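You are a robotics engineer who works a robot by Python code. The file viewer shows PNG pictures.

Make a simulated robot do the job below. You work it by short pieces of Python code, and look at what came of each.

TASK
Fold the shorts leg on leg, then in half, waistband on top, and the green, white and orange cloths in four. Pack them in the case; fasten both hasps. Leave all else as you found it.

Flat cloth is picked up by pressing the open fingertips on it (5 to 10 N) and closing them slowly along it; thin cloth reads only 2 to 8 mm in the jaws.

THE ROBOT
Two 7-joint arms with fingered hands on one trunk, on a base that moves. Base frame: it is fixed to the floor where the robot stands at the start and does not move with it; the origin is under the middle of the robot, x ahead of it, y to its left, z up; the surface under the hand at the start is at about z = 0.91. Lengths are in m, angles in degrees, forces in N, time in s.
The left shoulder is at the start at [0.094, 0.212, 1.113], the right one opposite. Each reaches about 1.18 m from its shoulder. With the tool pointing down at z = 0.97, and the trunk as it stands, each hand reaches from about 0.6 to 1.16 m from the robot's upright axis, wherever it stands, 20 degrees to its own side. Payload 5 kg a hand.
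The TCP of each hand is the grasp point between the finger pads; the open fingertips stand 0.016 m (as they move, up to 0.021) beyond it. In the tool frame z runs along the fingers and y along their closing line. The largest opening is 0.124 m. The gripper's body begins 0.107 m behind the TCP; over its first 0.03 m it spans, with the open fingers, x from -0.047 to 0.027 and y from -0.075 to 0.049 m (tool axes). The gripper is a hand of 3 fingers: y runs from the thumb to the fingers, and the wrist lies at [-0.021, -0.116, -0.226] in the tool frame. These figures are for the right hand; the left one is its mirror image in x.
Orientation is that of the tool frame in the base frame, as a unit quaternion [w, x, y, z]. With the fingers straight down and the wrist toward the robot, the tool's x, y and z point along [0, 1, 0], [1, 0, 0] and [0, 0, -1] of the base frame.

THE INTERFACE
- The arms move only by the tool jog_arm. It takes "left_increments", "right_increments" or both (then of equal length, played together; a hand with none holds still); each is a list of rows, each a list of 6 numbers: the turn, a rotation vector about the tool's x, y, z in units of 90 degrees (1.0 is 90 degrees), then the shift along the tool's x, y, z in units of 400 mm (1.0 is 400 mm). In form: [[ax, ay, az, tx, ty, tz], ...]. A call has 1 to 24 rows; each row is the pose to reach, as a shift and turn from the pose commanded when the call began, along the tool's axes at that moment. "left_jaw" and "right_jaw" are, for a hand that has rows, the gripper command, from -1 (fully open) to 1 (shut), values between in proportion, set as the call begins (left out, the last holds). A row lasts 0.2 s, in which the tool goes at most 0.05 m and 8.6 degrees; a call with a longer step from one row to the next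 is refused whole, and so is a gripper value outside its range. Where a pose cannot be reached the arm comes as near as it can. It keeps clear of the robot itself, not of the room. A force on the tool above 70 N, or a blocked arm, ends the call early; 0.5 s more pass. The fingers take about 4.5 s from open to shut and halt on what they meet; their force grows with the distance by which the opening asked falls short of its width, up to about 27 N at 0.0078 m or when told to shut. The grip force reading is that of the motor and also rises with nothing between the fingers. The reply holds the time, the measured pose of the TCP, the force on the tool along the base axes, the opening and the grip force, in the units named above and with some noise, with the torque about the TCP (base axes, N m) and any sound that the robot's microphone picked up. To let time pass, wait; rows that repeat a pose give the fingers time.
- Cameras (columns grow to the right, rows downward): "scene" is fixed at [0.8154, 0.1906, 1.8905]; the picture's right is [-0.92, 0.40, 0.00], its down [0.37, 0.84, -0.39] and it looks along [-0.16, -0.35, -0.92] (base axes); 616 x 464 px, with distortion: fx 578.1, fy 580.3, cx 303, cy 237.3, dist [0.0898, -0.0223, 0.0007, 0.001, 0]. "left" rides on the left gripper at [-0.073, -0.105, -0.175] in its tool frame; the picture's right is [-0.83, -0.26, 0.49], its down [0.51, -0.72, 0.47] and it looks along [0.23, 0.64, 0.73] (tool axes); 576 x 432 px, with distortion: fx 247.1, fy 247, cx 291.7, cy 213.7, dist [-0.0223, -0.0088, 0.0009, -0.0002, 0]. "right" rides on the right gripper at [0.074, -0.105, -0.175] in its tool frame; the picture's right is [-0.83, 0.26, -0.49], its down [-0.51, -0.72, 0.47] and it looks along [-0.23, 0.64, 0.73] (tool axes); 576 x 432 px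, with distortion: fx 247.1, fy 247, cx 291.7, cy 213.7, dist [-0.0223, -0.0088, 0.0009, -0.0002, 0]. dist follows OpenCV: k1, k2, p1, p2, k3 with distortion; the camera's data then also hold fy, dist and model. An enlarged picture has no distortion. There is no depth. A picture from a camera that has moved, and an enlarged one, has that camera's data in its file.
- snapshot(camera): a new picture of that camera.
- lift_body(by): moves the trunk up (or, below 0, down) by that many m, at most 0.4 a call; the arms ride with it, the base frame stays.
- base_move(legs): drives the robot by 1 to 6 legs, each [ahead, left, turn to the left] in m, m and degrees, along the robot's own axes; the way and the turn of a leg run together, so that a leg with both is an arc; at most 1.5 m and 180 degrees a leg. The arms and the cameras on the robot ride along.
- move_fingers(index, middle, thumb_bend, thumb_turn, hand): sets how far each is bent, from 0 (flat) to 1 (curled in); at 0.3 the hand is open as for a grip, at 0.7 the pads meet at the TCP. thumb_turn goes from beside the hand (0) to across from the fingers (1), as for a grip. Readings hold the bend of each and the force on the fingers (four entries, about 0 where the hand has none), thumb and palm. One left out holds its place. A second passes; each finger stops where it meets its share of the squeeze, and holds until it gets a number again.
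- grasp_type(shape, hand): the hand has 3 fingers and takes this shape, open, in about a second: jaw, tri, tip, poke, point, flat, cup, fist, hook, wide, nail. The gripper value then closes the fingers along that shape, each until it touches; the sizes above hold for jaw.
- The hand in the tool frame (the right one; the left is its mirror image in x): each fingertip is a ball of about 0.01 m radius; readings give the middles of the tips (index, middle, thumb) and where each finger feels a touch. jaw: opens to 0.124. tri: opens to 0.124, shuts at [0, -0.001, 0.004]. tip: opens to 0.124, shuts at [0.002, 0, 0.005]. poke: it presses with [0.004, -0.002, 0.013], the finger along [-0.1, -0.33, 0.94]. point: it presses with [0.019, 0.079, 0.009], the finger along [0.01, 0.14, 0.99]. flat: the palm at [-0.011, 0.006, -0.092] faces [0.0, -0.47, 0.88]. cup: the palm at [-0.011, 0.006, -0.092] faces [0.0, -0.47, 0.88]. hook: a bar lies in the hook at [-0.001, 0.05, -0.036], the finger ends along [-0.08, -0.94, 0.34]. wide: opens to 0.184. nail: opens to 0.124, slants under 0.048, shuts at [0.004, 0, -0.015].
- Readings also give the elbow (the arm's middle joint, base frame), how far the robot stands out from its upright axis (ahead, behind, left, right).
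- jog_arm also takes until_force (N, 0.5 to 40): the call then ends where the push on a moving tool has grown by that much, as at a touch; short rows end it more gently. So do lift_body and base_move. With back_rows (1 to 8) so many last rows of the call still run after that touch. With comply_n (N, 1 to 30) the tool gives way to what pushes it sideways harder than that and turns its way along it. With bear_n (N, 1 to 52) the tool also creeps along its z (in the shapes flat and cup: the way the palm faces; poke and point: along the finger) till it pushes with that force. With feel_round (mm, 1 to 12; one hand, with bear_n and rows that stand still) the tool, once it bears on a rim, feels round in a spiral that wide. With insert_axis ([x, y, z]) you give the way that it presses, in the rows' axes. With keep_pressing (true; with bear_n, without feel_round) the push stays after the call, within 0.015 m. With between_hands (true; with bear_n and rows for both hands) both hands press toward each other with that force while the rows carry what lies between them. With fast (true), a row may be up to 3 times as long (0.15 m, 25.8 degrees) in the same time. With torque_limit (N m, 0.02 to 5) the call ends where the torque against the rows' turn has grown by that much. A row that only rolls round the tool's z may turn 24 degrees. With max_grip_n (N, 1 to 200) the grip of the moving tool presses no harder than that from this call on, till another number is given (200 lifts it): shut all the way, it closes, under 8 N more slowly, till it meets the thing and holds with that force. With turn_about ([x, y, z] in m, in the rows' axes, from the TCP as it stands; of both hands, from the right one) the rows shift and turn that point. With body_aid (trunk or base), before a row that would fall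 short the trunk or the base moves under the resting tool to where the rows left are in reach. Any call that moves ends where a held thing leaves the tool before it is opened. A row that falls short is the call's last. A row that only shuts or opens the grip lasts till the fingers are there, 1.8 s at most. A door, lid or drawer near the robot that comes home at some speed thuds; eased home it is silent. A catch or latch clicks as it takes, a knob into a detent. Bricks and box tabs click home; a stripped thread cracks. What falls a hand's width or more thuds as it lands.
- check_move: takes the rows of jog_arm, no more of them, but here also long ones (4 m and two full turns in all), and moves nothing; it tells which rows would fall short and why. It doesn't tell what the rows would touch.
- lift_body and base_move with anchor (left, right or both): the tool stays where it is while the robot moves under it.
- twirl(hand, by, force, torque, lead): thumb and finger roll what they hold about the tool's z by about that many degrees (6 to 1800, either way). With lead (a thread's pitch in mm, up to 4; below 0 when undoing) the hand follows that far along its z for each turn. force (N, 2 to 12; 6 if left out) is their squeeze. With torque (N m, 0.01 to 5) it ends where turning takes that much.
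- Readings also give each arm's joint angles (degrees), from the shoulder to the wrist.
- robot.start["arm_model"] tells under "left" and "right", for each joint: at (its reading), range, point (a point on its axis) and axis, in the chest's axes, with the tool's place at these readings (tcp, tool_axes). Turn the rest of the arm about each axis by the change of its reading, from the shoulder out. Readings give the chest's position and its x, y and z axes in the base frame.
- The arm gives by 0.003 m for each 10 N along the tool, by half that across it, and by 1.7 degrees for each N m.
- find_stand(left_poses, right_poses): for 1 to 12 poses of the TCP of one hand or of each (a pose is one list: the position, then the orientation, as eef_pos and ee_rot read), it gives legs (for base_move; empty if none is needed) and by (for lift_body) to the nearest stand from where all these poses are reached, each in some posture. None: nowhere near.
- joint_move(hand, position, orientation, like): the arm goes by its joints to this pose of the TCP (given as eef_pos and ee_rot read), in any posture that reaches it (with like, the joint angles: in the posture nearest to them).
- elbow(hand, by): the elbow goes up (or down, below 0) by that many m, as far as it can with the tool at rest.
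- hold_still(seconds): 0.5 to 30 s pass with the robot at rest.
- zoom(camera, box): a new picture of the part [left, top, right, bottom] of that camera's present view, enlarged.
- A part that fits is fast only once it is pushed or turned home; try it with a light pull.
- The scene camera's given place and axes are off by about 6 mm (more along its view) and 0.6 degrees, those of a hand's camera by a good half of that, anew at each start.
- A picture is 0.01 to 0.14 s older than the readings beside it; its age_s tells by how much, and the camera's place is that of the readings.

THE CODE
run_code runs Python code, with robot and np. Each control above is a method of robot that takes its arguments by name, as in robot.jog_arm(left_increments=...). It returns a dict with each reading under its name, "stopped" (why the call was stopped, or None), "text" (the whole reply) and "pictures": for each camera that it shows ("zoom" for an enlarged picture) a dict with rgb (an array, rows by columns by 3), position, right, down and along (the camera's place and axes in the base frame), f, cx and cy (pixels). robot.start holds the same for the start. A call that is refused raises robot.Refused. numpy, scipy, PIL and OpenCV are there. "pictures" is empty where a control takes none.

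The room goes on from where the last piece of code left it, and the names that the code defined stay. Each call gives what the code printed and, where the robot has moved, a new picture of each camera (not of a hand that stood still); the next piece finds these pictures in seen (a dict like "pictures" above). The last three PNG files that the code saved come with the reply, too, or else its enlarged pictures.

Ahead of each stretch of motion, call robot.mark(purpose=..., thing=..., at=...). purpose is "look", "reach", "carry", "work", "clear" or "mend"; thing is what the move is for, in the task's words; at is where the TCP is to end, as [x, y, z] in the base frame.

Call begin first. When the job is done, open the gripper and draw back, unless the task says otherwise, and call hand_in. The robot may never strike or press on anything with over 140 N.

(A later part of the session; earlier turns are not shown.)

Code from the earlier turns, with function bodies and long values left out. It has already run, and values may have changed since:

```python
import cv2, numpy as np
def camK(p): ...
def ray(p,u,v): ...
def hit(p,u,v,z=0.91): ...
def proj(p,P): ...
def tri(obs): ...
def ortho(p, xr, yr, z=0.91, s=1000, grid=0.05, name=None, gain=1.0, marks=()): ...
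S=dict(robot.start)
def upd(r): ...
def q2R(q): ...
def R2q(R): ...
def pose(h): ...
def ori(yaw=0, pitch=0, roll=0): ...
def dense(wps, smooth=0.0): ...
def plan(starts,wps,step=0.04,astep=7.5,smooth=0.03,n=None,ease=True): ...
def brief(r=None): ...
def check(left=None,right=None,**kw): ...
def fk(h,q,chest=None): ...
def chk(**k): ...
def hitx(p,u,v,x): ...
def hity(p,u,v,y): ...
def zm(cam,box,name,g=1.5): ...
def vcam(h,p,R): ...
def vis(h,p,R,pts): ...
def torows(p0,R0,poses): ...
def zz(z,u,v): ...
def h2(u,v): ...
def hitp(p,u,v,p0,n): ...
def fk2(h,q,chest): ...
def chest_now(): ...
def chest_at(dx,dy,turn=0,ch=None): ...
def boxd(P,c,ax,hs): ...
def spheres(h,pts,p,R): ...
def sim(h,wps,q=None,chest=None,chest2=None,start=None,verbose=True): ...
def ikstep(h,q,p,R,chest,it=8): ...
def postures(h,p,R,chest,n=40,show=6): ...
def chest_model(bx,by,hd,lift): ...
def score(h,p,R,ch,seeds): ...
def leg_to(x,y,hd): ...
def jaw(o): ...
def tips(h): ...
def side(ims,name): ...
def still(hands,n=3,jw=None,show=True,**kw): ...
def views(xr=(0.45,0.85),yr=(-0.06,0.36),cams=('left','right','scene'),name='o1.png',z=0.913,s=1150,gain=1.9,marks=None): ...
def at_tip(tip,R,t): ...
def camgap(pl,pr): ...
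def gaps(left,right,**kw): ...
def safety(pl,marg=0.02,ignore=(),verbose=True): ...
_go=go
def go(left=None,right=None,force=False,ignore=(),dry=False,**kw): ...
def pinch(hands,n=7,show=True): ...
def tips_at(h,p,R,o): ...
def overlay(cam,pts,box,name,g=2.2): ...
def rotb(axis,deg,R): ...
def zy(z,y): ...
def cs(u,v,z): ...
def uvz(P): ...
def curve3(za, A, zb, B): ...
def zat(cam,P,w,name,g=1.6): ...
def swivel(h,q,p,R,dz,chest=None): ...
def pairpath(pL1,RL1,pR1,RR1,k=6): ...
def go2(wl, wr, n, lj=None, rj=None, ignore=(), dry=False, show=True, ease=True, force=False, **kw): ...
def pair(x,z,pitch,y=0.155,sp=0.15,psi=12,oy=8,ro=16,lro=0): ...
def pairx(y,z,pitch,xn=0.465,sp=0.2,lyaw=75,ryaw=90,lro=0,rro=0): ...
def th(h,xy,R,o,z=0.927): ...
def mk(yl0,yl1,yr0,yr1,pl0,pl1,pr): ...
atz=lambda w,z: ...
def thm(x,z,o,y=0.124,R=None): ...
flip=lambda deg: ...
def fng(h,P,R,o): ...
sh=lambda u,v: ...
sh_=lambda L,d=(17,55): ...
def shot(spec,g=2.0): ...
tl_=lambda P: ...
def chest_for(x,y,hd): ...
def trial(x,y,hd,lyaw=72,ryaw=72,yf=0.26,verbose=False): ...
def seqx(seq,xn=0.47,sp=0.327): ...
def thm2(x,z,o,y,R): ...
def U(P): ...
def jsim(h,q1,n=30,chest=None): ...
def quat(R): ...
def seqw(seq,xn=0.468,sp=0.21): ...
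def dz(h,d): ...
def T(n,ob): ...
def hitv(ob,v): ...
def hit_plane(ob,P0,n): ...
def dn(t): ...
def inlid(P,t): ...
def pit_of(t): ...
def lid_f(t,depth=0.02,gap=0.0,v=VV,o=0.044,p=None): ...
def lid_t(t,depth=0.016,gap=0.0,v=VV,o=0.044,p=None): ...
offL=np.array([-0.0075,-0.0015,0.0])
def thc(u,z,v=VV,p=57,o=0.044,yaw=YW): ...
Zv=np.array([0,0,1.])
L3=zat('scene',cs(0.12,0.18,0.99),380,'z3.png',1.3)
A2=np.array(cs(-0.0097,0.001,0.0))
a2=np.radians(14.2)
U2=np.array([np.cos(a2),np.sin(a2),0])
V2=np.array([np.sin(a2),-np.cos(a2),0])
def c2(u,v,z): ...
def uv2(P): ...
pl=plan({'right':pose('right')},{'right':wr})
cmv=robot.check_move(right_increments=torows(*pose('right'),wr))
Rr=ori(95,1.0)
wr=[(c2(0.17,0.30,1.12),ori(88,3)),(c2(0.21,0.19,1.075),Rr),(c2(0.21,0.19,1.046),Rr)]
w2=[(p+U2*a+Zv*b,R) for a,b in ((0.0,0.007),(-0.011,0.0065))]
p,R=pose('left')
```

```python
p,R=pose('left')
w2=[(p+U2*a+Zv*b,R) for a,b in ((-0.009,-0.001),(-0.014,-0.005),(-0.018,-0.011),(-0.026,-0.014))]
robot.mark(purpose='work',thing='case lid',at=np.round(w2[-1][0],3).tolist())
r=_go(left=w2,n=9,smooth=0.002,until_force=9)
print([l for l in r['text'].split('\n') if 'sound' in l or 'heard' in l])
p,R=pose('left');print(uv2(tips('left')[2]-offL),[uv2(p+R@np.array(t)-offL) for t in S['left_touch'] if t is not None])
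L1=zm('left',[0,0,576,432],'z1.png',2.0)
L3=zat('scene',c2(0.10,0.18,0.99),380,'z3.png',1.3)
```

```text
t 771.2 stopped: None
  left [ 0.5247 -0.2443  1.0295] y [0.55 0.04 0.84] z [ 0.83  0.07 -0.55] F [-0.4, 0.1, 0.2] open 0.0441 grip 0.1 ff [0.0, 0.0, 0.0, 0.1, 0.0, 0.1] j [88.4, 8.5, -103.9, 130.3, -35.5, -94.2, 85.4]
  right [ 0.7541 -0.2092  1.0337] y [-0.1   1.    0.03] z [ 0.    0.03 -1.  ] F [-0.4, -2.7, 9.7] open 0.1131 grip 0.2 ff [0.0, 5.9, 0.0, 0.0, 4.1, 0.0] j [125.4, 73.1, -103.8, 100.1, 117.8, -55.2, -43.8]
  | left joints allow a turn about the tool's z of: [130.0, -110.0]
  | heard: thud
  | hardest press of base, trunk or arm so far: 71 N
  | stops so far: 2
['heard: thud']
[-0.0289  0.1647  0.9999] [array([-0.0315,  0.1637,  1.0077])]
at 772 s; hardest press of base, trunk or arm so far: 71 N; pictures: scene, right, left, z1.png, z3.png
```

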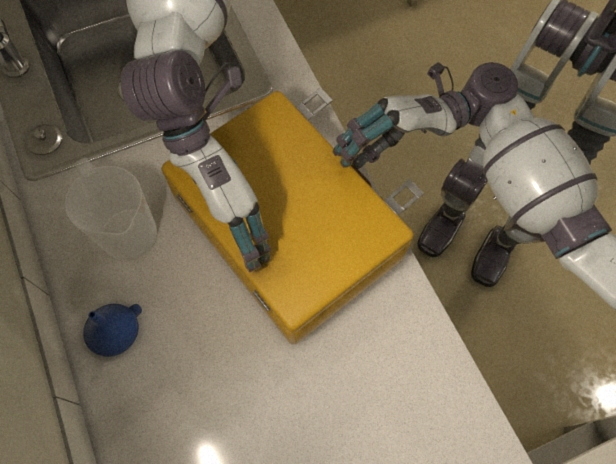

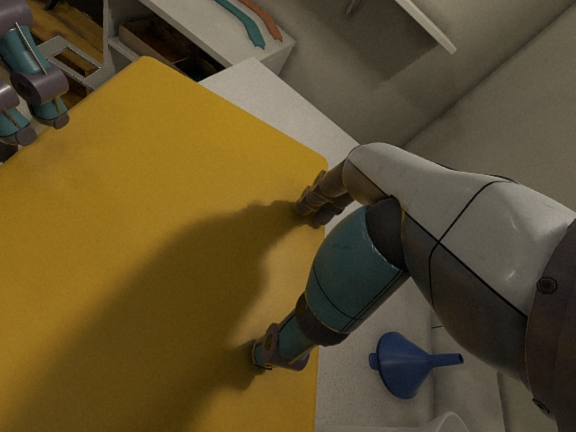

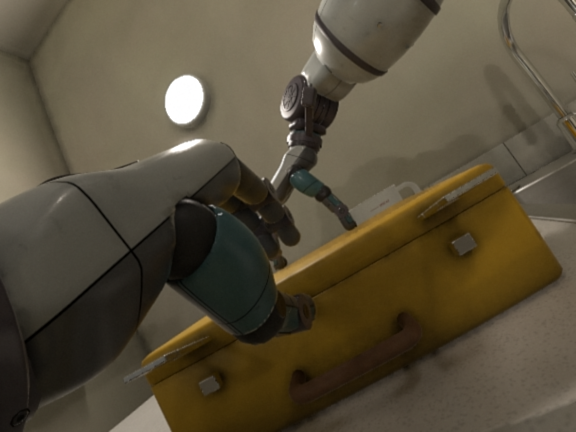

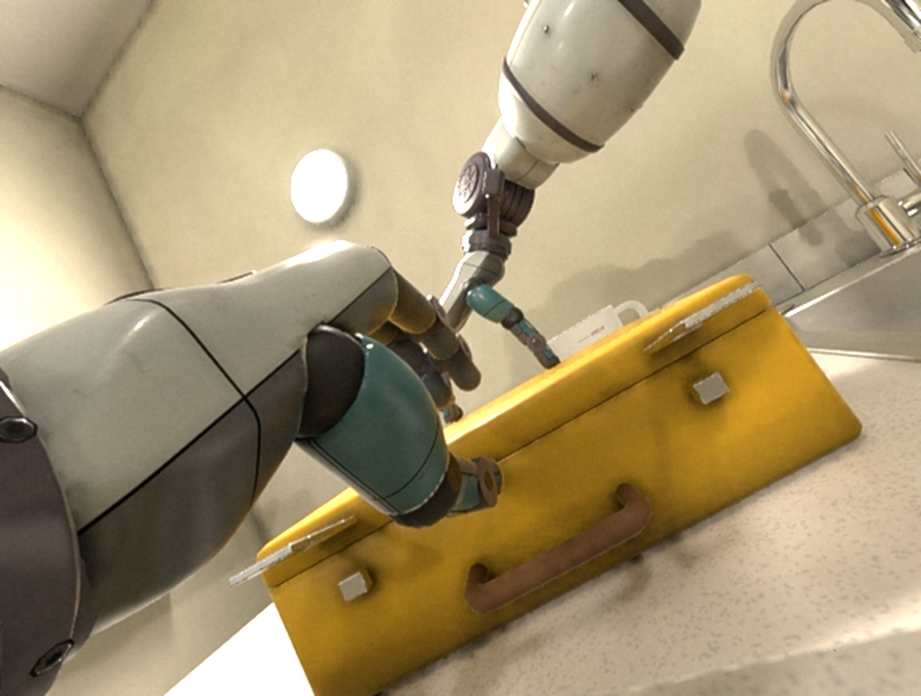

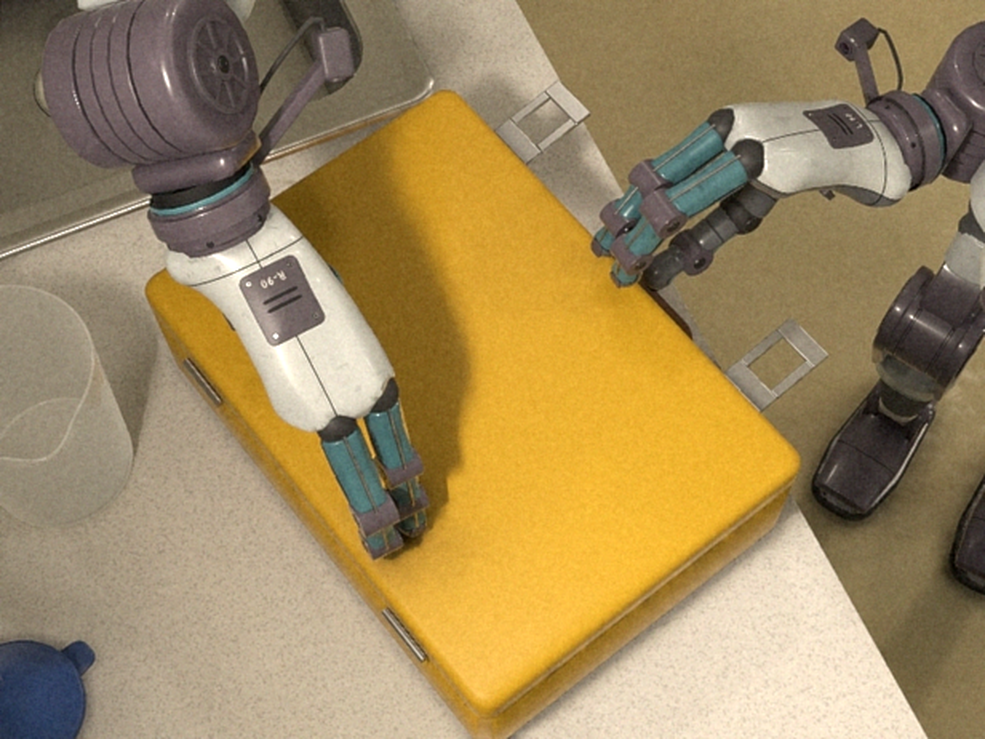

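```python
K1=zat('scene',c2(-0.03,0.06,1.0),96,'z1.png',1.2)
K2=zat('left',c2(-0.03,0.06,0.985),130,'z2.png',2.0)
K3=zat('left',c2(-0.02,0.30,0.985),130,'z3.png',2.0)
```

```text
at 775 s; hardest press of base, trunk or arm so far: 71 N; pictures: z1.png, z2.png, z3.png
```

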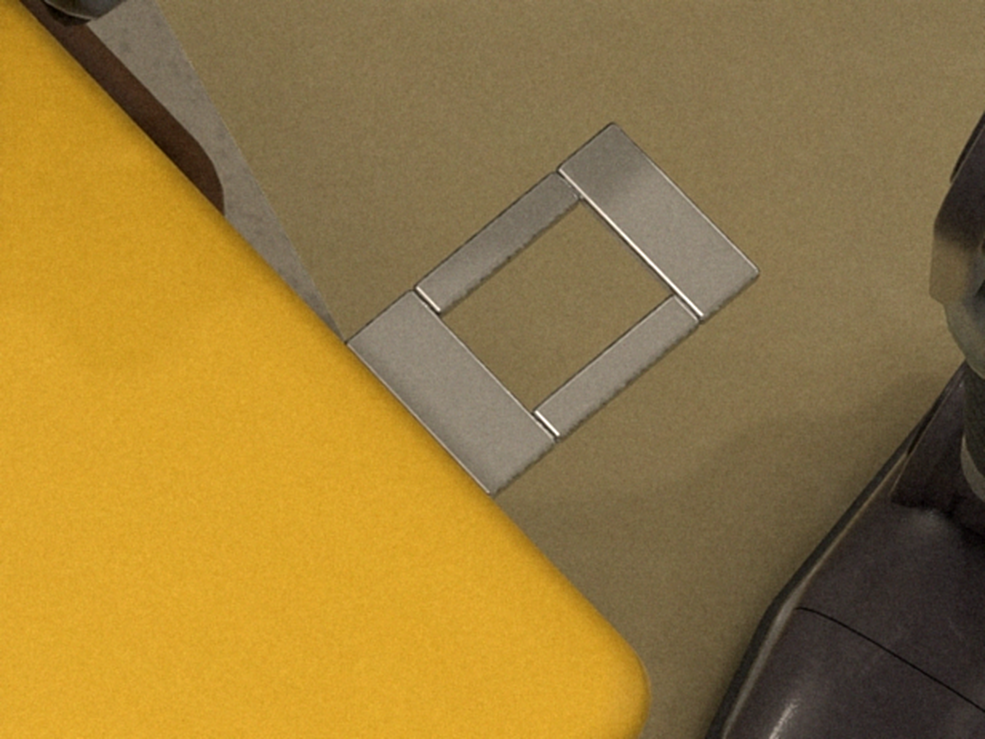

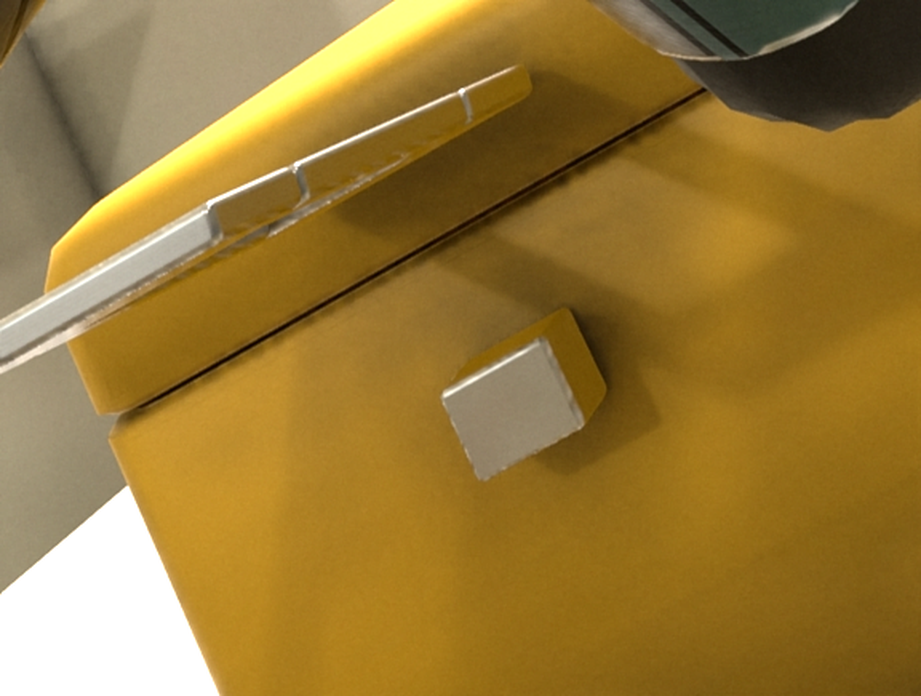

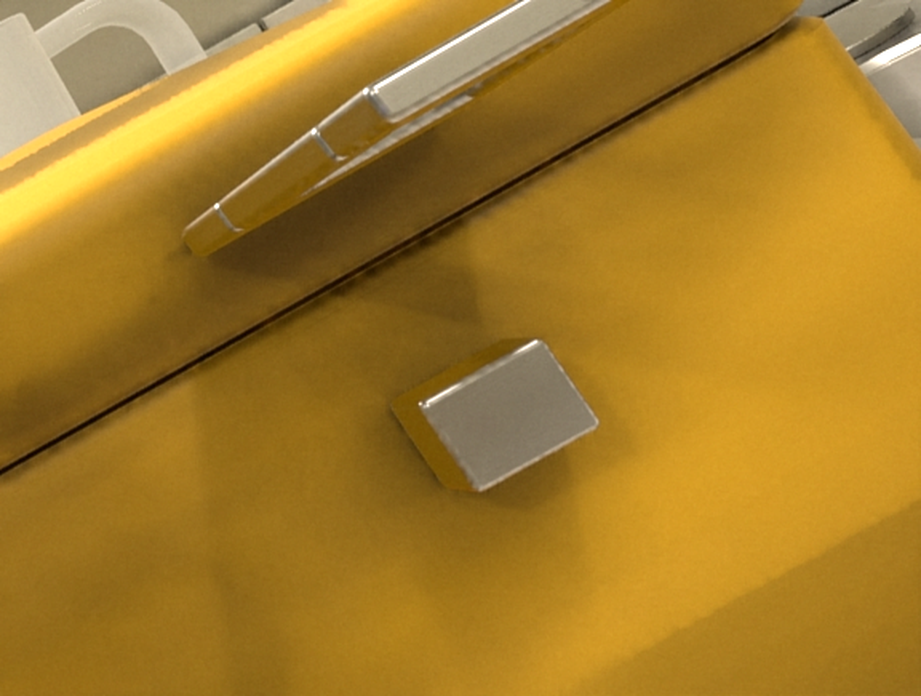

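```python
K4=zat('scene',c2(-0.03,0.30,1.0),96,'z1.png',1.2)
K5=zat('right',c2(-0.03,0.06,1.0),110,'z2.png',1.8)
K6=zat('scene',tips('left')[2],96,'z3.png',1.3)
```

```text
at 777 s; hardest press of base, trunk or arm so far: 71 N; pictures: z1.png, z2.png, z3.png
```

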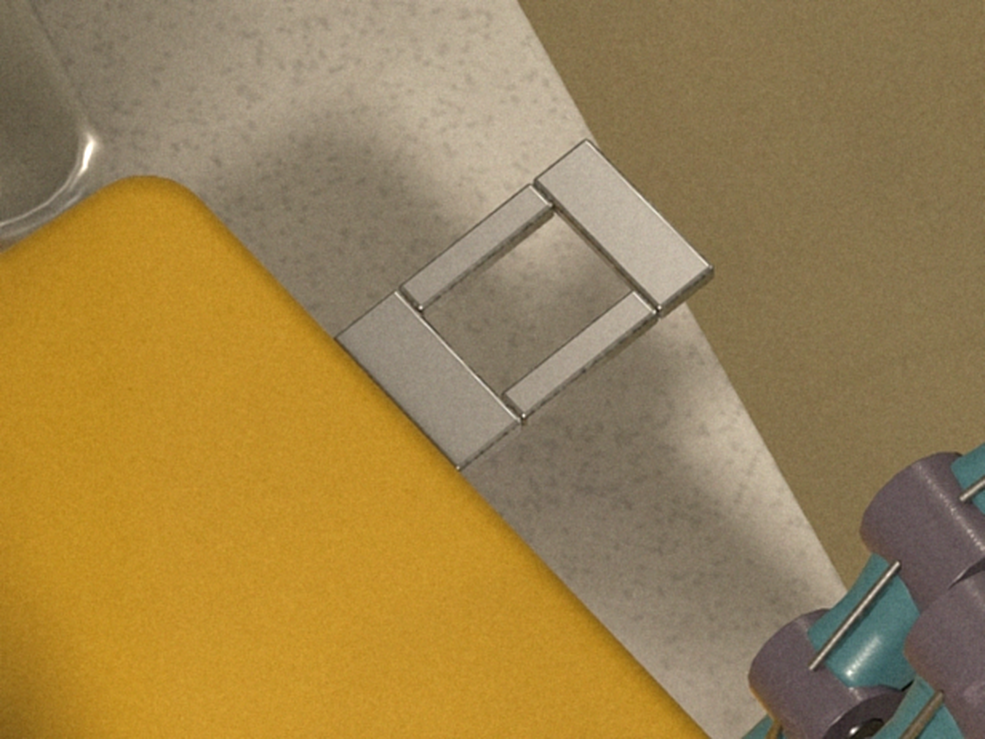

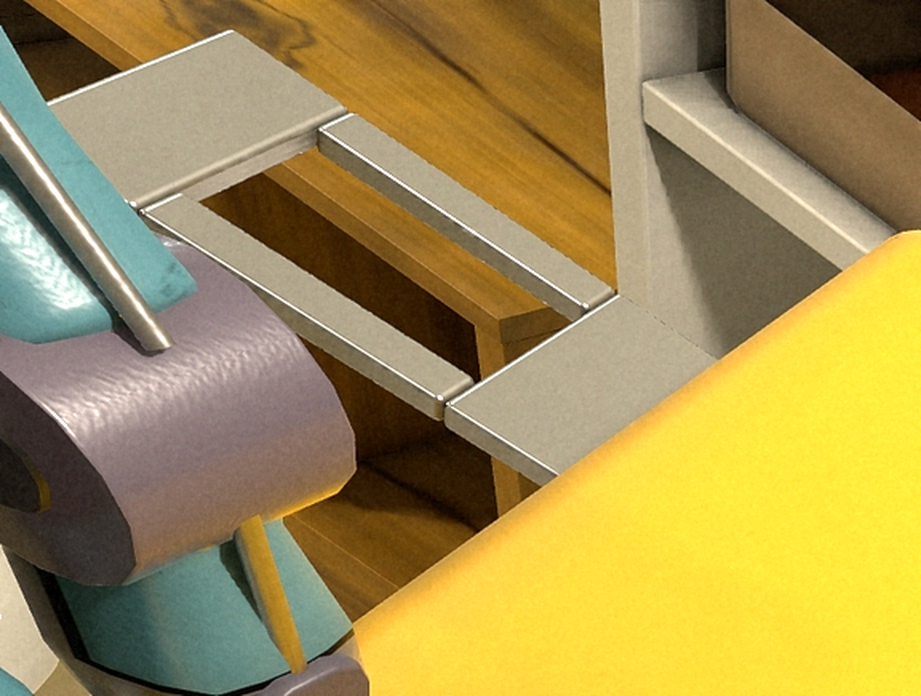

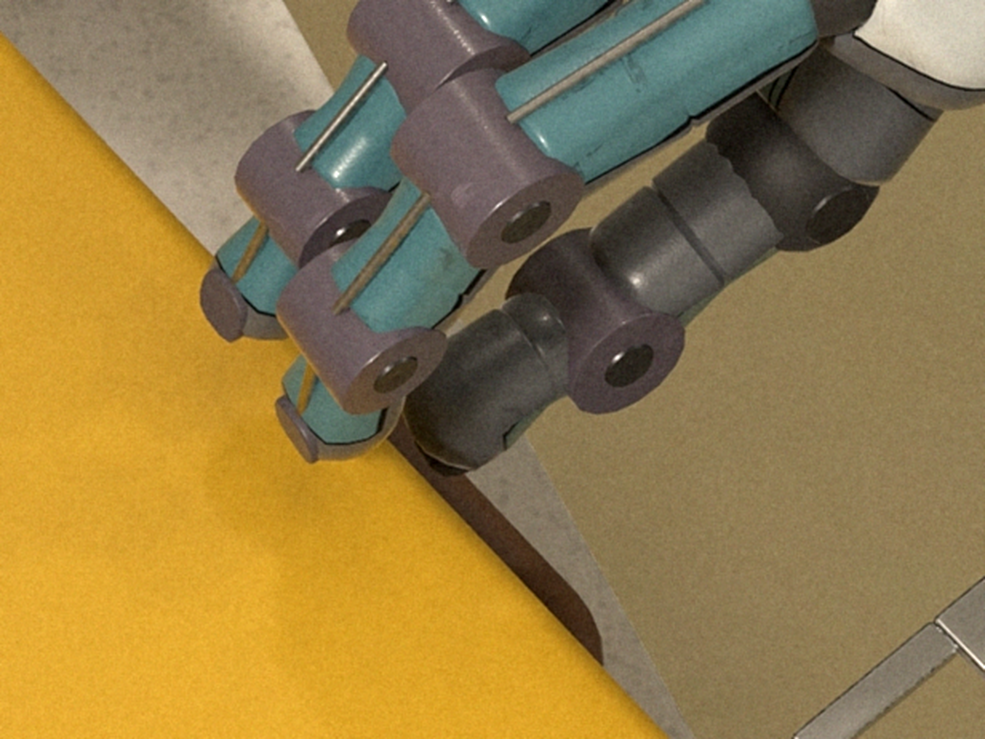

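```python
def T2(n,ob):
    X,e=tri(ob);print(n,uv2(X),np.round(e,4));return X
a=T2('h1 tip v+ (L)',[zz(K1,613,124),zz(K2,207,205)])
b=T2('h1 loop in v+ (L)',[zz(K1,414,290),zz(K2,463,90)])
T2('h1 tip v- (R)',[zz(K1,759,270),zz(K5,233,31)])
T2('h1 loop in v+ (R)',[zz(K1,414,290),zz(K5,446,402)])
c=T2('h2 tip v- (L)',[zz(K4,712,268),zz(K3,370,88)])
d=T2('h2 loop in v- (L)',[zz(K4,521,418),zz(K3,218,203)])
print('thumb scene',uv2(hit(*zz(K6,462,412),0.995)),'told',uv2(tips('left')[2]))
def hitu(ob,u):
    c,r=ray(*ob);return c+r*(u-(c-A2)@U2)/(r@U2)
for n,ob,u in [('h1 root v+',zz(K2,527,80),-0.011),('seam1',zz(K2,450,238),-0.009),('stud1 tl',zz(K2,443,393),-0.017),('stud1 br',zz(K2,584,428),-0.017),('h2 root v-',zz(K3,192,243),-0.004),('seam2',zz(K3,450,220),-0.002),('stud2 tl',zz(K3,422,404),-0.01),('stud2 br',zz(K3,598,426),-0.01)]:
    print(n,uv2(hitu(ob,u)))
```

```text
h1 tip v+ (L) [-0.0702  0.0743  1.0199] [0.0048 0.0048]
h1 loop in v+ (L) [-0.0261  0.0741  1.0123] [0.0038 0.0038]
h1 tip v- (R) [-0.0677  0.0434  1.017 ] [0.0012 0.0012]
h1 loop in v+ (R) [-0.0248  0.078   1.0091] [0.0006 0.0006]
h2 tip v- (L) [-0.0658  0.2854  1.0198] [0.0022 0.0022]
h2 loop in v- (L) [-0.0224  0.2845  1.0128] [0.0016 0.0016]
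thumb scene [-0.0285  0.165   0.995 ] told [-0.0365  0.1643  0.9999]
h1 root v+ [-0.011   0.0685  1.0072]
seam1 [-0.009   0.0474  0.9933]
stud1 tl [-0.017  0.043  0.978]
stud1 br [-0.017   0.0587  0.9657]
h2 root v- [-0.004   0.2872  1.0086]
seam2 [-0.002  0.317  0.995]
stud2 tl [-0.01    0.2979  0.9786]
stud2 br [-0.01    0.3141  0.9664]
at 777 s; hardest press of base, trunk or arm so far: 71 N; pictures: none, as the robot has not moved
```

```python
def thp(u,v,z,p=55,yaw=12):  # thumb centre, in the left hand's told frame
    return at_tip(c2(u,v,z),ori(yaw,p),(0,-0.032,0.0035))
def hasp_pt(Hs,v,ang,r=0.052,off=0.0125,**k):
    a=np.radians(ang);d=np.array([-np.cos(a),np.sin(a)]);n=np.array([np.sin(a),np.cos(a)])
    q=np.array(Hs)+r*d+off*n;return thp(q[0],v,q[1],**k)
Hs1=(-0.019,1.007);v1=0.060
app=[thp(-0.045,0.15,1.035),thp(-0.062,0.085,1.052),hasp_pt(Hs1,v1,11,off=0.024)]
sw=[hasp_pt(Hs1,v1,a,r=r_) for a,r_ in ((5,0.052),(-10,0.052),(-25,0.052),(-40,0.052),(-55,0.053),(-68,0.053))]
print([uv2(w[0]+w[1]@np.array([0,-0.032,0.0035])) for w in app+sw+[hasp_pt(Hs1,v1,-90,r=0.054)]])
print(go(left=app+sw,dry=True,ignore=('case',)))
print(robot.check_move(left_increments=torows(*pose('left'),app+sw))['text'][:200])
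Hs2=(-0.015,1.008);v2=0.303
w3=[hasp_pt(Hs2,v2,a,yaw=6) for a in (11,-40,-90)]
print(go(left=w3,dry=True,ignore=('case',)))
print(robot.check_move(left_increments=torows(*pose('left'),w3))['text'][:300])
```

```text
[array([-0.045,  0.15 ,  1.035]), array([-0.062,  0.085,  1.052]), array([-0.0655,  0.06  ,  1.0405]), array([-0.0697,  0.06  ,  1.024 ]), array([-0.0724,  0.06  ,  1.0103]), array([-0.0714,  0.06  ,  0.9964]), array([-0.0669,  0.06  ,  0.9832]), array([-0.0596,  0.06  ,  0.9708]), array([-0.0504,  0.06  ,  0.9625]), array([-0.0315,  0.06  ,  0.953 ])]
 sim left q [  80.   21. -101.  135.  -42.  -92.   83.] elbow [0.14 0.25 0.99] err 0.000 
True
every row is in reach
left fingertips at the last pose, as now bent (base frame): [[0.511, -0.148, 1.014], [0.505, -0.124, 1.014], [0.472, -0.147, 0.961]]
 sim left q [  77.   -7. -102.  113.  -40.  -93.   81.] elbow [0.27 0.06 0.97] err 0.000 
True
every row is in reach
left fingertips at the last pose, as now bent (base frame): [[0.592, -0.382, 1.008], [0.589, -0.357, 1.008], [0.553, -0.377, 0.955]]
at 779 s; hardest press of base, trunk or arm so far: 71 N; pictures: scene
```

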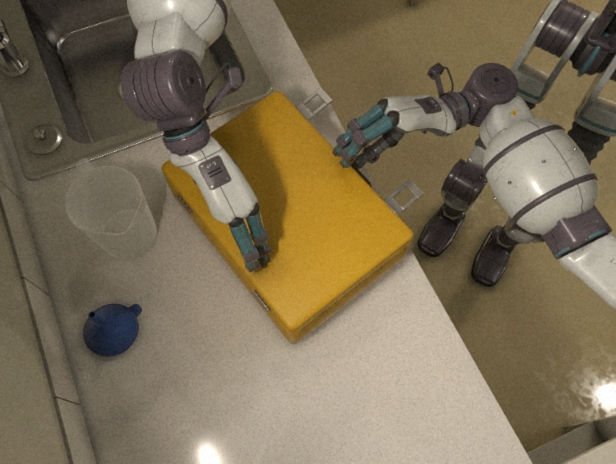

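```python
robot.mark(purpose='reach',thing='left hasp',at=np.round(app[-1][0],3).tolist())
upd(robot.move_fingers(index=0.2,middle=0.2,hand='left'))
still(['right'],n=3,bear_n=18,keep_pressing=True,show=False)
go(left=app,step=0.025,smooth=0.015,ignore=('case',))
print([uv2(t) for t in tips('left')],[uv2(t) for t in tips('right')])
K1=zat('scene',c2(-0.04,0.06,1.02),96,'z1.png',1.3)
K2=zat('left',c2(-0.05,0.06,1.01),160,'z2.png',2.0)
K5=zat('right',c2(-0.05,0.06,1.02),110,'z3.png',1.8)
```

```text
sim left q [ 83.  19. -95. 142. -35. -98.  76.] elbow [0.16 0.25 1.01] err 0.000 
t 783.7 stopped: None
  left [ 0.4725 -0.1476  1.0687] y [0.56 0.12 0.82] z [ 0.8   0.17 -0.57] F [-0.5, 0.3, 0.4] open 0.1077 grip 0.1 ff [0.0, 0.1, 0.0, 0.0, 0.0, 0.0] j [78.7, 19.3, -92.3, 141.8, -37.2, -95.0, 72.7]
  right [ 0.7537 -0.2078  1.0339] y [-0.09  1.    0.03] z [ 0.01  0.03 -1.  ] F [-0.1, -2.1, 18.7] open 0.1116 grip 0.0 ff [0.0, 11.0, 0.0, 0.0, 8.2, 0.0] j [125.2, 73.1, -103.7, 100.2, 117.4, -55.0, -43.5]
  | left joints allow a turn about the tool's z of: [20.0, -100.0]
  | hardest press of base, trunk or arm so far: 71 N
  | stops so far: 2
[array([-0.0024,  0.0728,  1.1439]), array([0.0051, 0.0466, 1.1443]), array([-0.0655,  0.0599,  1.0397])] [array([0.212 , 0.1156, 1.032 ]), array([0.236 , 0.12  , 1.0306]), array([0.1979, 0.2566, 1.03  ])]
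at 785 s; hardest press of base, trunk or arm so far: 71 N; pictures: scene, left, z1.png, z2.png, z3.png
```

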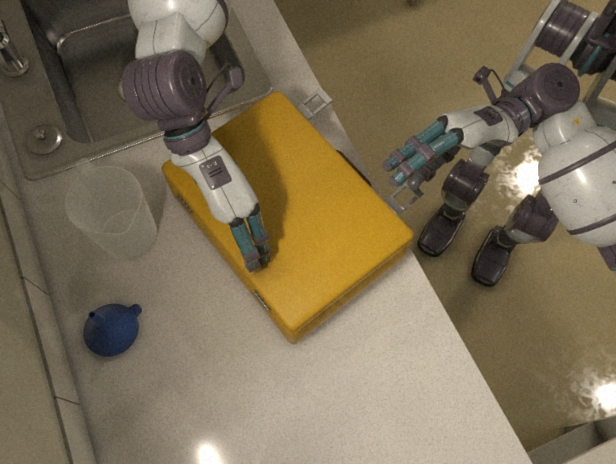

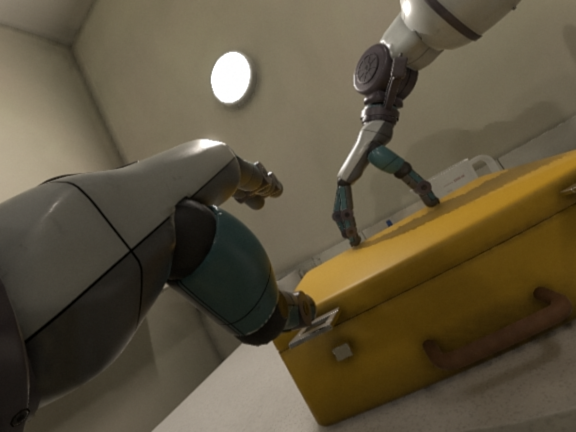

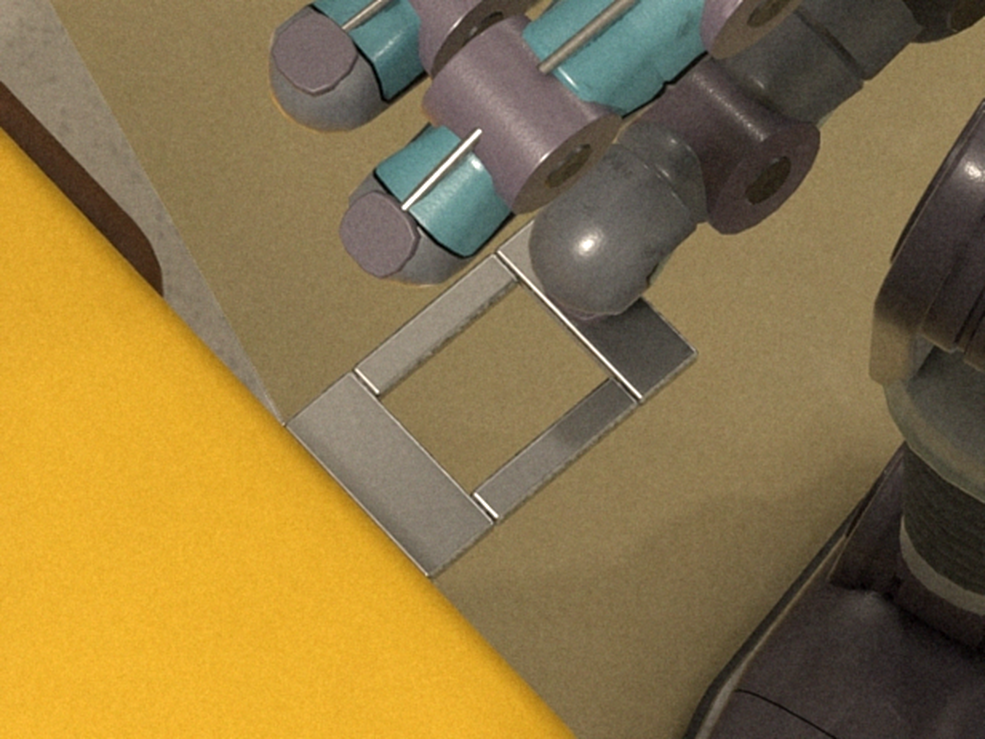

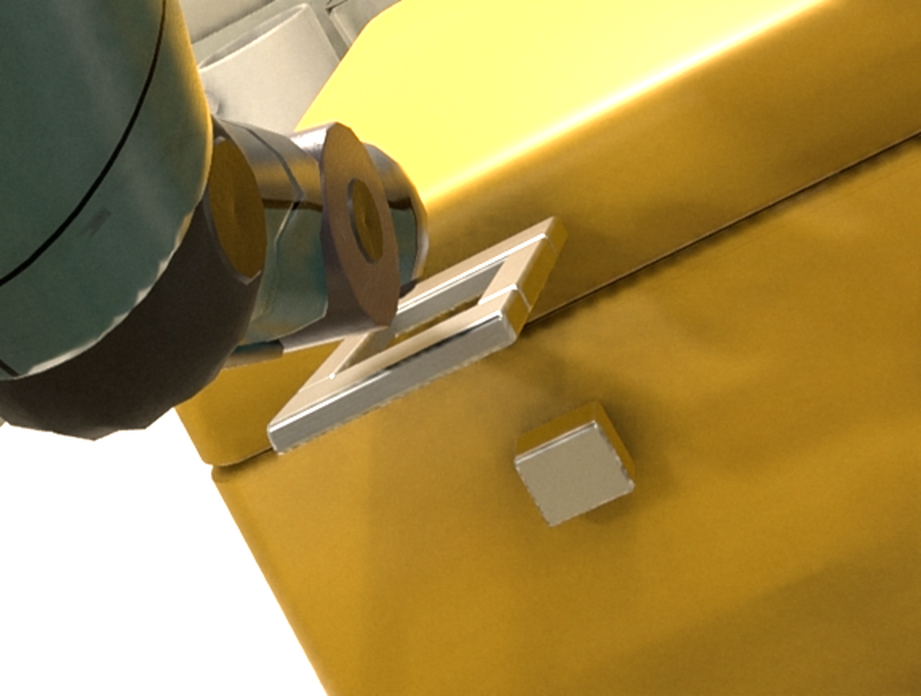

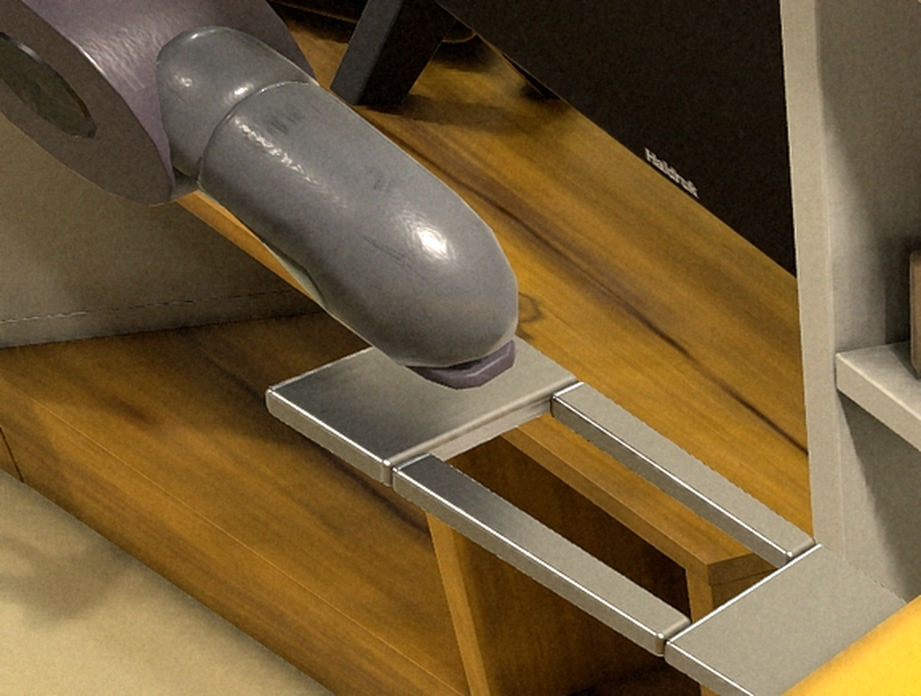

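```python
sw=[hasp_pt(Hs1,v1,a,r=r_) for a,r_ in ((5,0.053),(-10,0.053),(-25,0.053),(-40,0.053),(-55,0.053),(-68,0.053))]
robot.mark(purpose='work',thing='left hasp',at=np.round(sw[-1][0],3).tolist())
r=go(left=sw,n=12,smooth=0.004,ignore=('case',),until_force=10)
p,R=pose('left');print(uv2(tips('left')[2]),[uv2(p+R@np.array(t)) for t in S['left_touch'] if t is not None])
K1=zat('scene',c2(-0.03,0.06,0.99),96,'z1.png',1.3)
K2=zat('left',c2(-0.04,0.06,0.975),160,'z2.png',2.2)
```

```text
sim left q [ 69.  22. -92. 135. -46. -85.  75.] elbow [0.08 0.23 0.93] err 0.000 
t 788.7 stopped: None
  left [ 0.4848 -0.1448  0.9909] y [0.56 0.12 0.82] z [ 0.8   0.17 -0.57] F [-2.6, -0.2, 1.5] open 0.1071 grip 0.3 ff [0.1, 0.0, 0.0, 0.0, 1.8, 0.0] j [75.5, 21.8, -97.7, 135.2, -43.6, -89.7, 79.6]
  right [ 0.7538 -0.2081  1.0337] y [-0.09  1.    0.03] z [ 0.01  0.03 -1.  ] F [0.4, -2.3, 18.0] open 0.1098 grip 0.1 ff [0.1, 9.4, 0.1, 0.0, 8.9, 0.0] j [125.3, 73.0, -103.6, 100.2, 117.3, -55.1, -43.5]
  | left joints allow a turn about the tool's z of: [150.0, -120.0]
  | hardest press of base, trunk or arm so far: 71 N
  | stops so far: 2
[-0.0531  0.0601  0.9621] [array([-0.0437,  0.0598,  0.9619])]
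at 789 s; hardest press of base, trunk or arm so far: 71 N; pictures: scene, left, z1.png, z2.png
```

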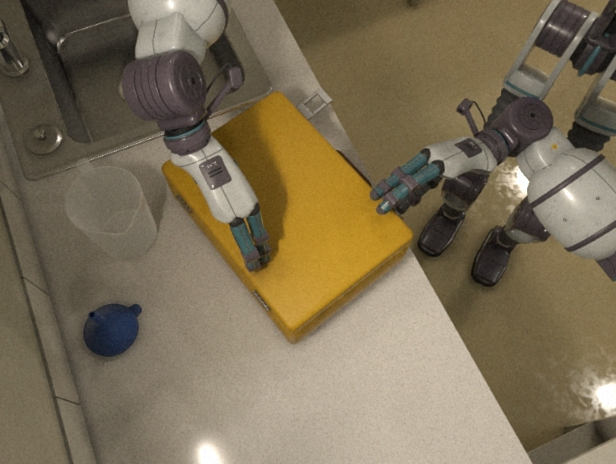

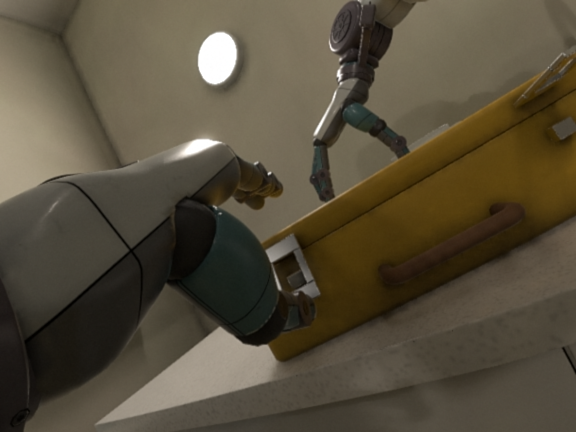

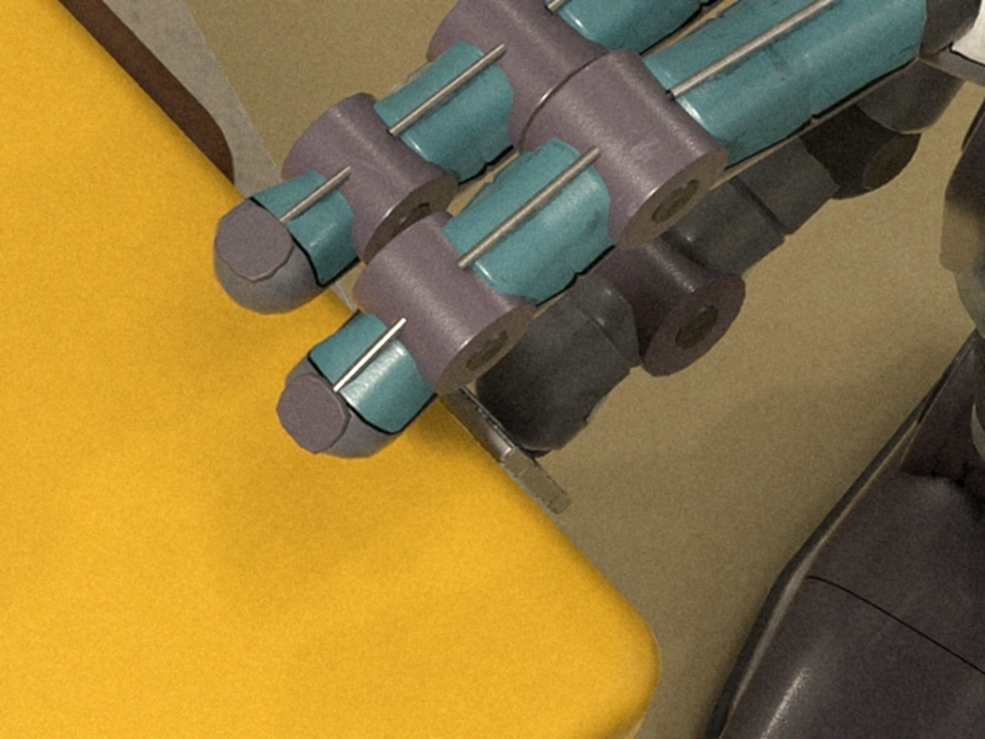

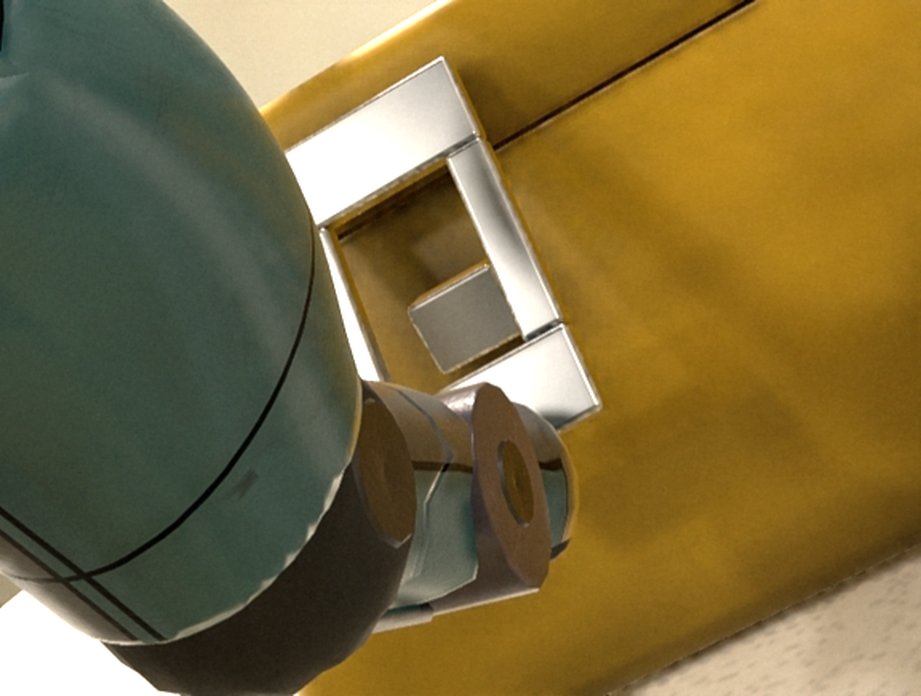

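```python
for n,ob,u in [('root v+',zz(K2,443,58),-0.022),('plate in v+',zz(K2,562,324),-0.039),('tip v+',zz(K2,600,408),-0.044),('stud tl',zz(K2,409,308),-0.025),('stud bl',zz(K2,446,372),-0.025),('seam',zz(K2,620,80),-0.017)]:
    print(n,uv2(hitu(ob,u)))
print(np.round(proj(K2,tips('left')[2])*1.6,0))
```

```text
root v+ [-0.022   0.0749  1.0138]
plate in v+ [-0.039   0.0747  0.9712]
tip v+ [-0.044   0.0747  0.9594]
stud tl [-0.025   0.0505  0.9821]
stud bl [-0.025   0.0507  0.9706]
seam [-0.017   0.0971  0.9967]
[[491. 460.]]
at 789 s; hardest press of base, trunk or arm so far: 71 N; pictures: none, as the robot has not moved
```

```python
w2=[thp(-0.042,v1,0.961),thp(-0.022,v1,0.9605)]
robot.mark(purpose='work',thing='left hasp',at=np.round(thp(-0.031,v1,0.9605)[0],3).tolist())
r=go(left=w2,n=8,ease=False,smooth=0.002,ignore=('case',),until_force=12)
p,R=pose('left');print(uv2(tips('left')[2]),[uv2(p+R@np.array(t)) for t in S['left_touch'] if t is not None])
K1=zat('scene',c2(0.1,0.1,0.99),260,'z1.png',1.3)
K2=zat('left',c2(-0.03,0.06,0.975),130,'z2.png',2.2)
```

```text
sim left q [ 73.  22. -93. 132. -43. -84.  78.] elbow [0.11 0.24 0.96] err 0.000 
t 791.5 stopped: None
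  left [ 0.5121 -0.1376  0.9891] y [0.57 0.12 0.82] z [ 0.8   0.17 -0.58] F [-7.6, -0.6, 1.6] open 0.1104 grip 3.6 ff [0.1, 0.0, 0.0, 0.1, 6.7, 0.1] j [76.6, 21.5, -96.1, 132.2, -41.1, -87.1, 80.9]
  right [ 0.7543 -0.2077  1.0336] y [-0.09  1.    0.02] z [ 0.01  0.02 -1.  ] F [3.0, -0.3, 17.1] open 0.111 grip 0.0 ff [0.1, 9.6, 0.1, 0.0, 7.9, 0.0] j [125.2, 73.0, -103.8, 100.1, 117.1, -55.0, -43.3]
  | left joints allow a turn about the tool's z of: [150.0, -120.0]
  | heard: click
  | hardest press of base, trunk or arm so far: 71 N
  | stops so far: 2
[-0.0257  0.0587  0.9571] [array([-0.0175,  0.0583,  0.9578])]
at 792 s; hardest press of base, trunk or arm so far: 71 N; pictures: scene, left, z1.png, z2.png
```

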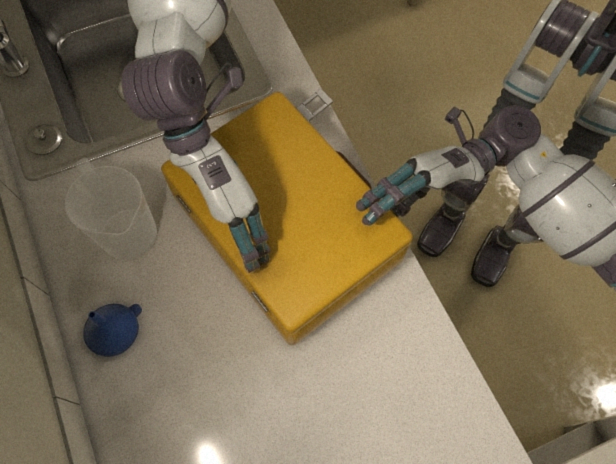

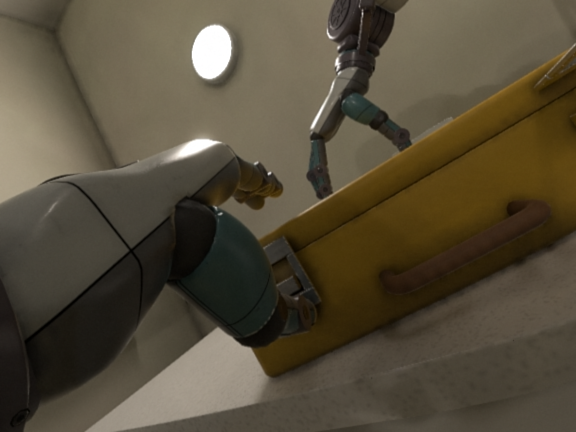

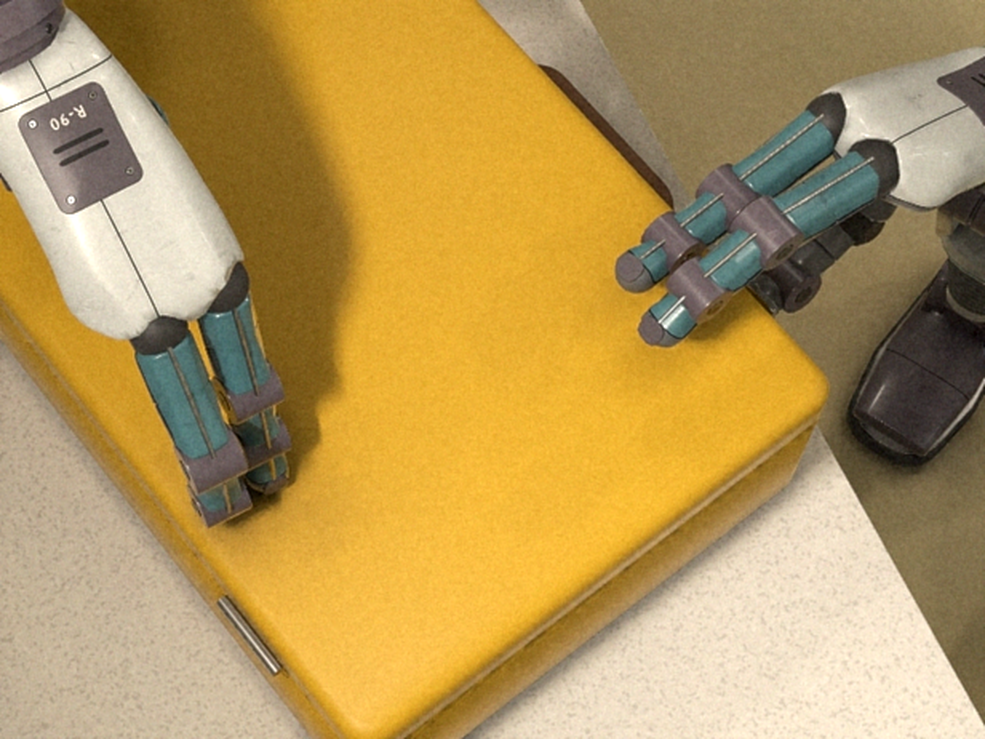

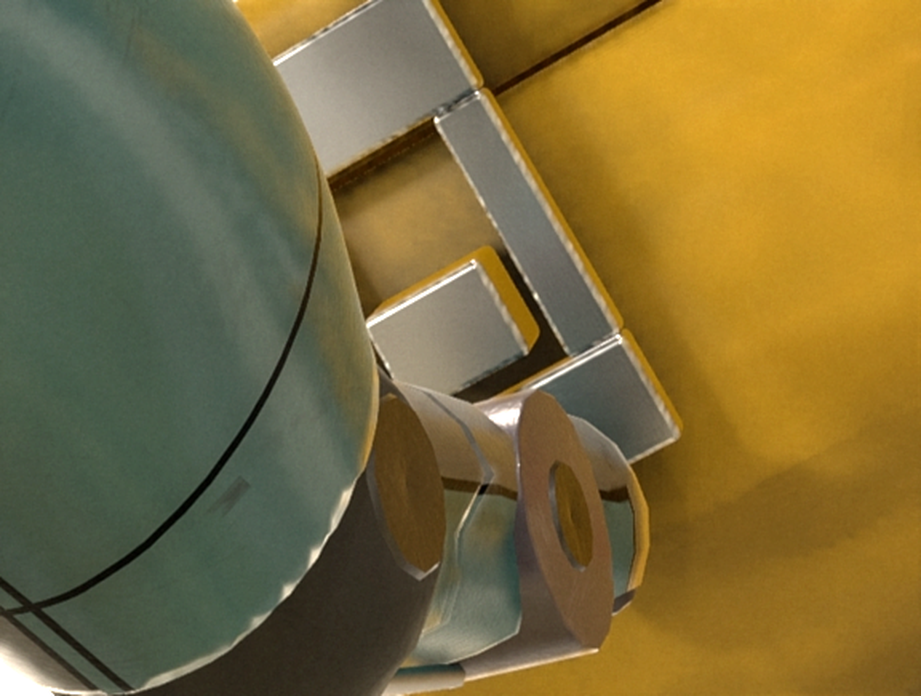

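```python
Hs2=(-0.015,1.010);v2=0.303
app=[thp(-0.048,0.061,0.964),thp(-0.060,0.10,1.02),thp(-0.061,0.23,1.056,yaw=9),thp(-0.062,0.285,1.056,yaw=8),hasp_pt(Hs2,v2,11,r=0.053,off=0.026,yaw=8)]
robot.mark(purpose='reach',thing='right hasp',at=np.round(app[-1][0],3).tolist())
pl=plan({'left':pose('left')},{'left':app});print(min(camgap(a,pose('right')) for a in pl['left']))
go(left=app,step=0.03,smooth=0.015,ignore=('case',))
print(uv2(tips('left')[2]))
K1=zat('scene',c2(-0.04,0.30,1.02),96,'z1.png',1.3)
K2=zat('left',c2(-0.05,0.30,1.01),160,'z2.png',2.0)
K3=zm('left',[0,0,576,432],'z3.png',2.0)
```

```text
0.15562869387881423
 sim left q [ 68. -11. -92. 120. -43. -94.  63.] elbow [0.24 0.01 0.93] err 0.000 
t 795.5 stopped: None
  left [ 0.5367 -0.3839  1.0737] y [0.56 0.08 0.82] z [ 0.82  0.11 -0.57] F [-0.7, 0.2, 0.4] open 0.108 grip 0.1 ff [0.0, 0.0, 0.0, 0.0, 0.1, 0.1] j [65.8, -10.7, -90.9, 119.9, -45.3, -92.0, 60.8]
  right [ 0.7549 -0.2075  1.0335] y [-0.09  1.    0.02] z [ 0.01  0.02 -1.  ] F [2.8, 1.2, 17.8] open 0.1095 grip 0.0 ff [0.1, 9.8, 0.1, 0.0, 8.7, 0.0] j [125.3, 73.0, -103.6, 100.1, 117.4, -55.1, -43.7]
  | left joints allow a turn about the tool's z of: [190.0, -50.0]
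  | hardest press of base, trunk or arm so far: 71 N
  | stops so far: 2
[-0.0607  0.3023  1.0444]
at 797 s; hardest press of base, trunk or arm so far: 71 N; pictures: scene, left, z1.png, z2.png, z3.png
```

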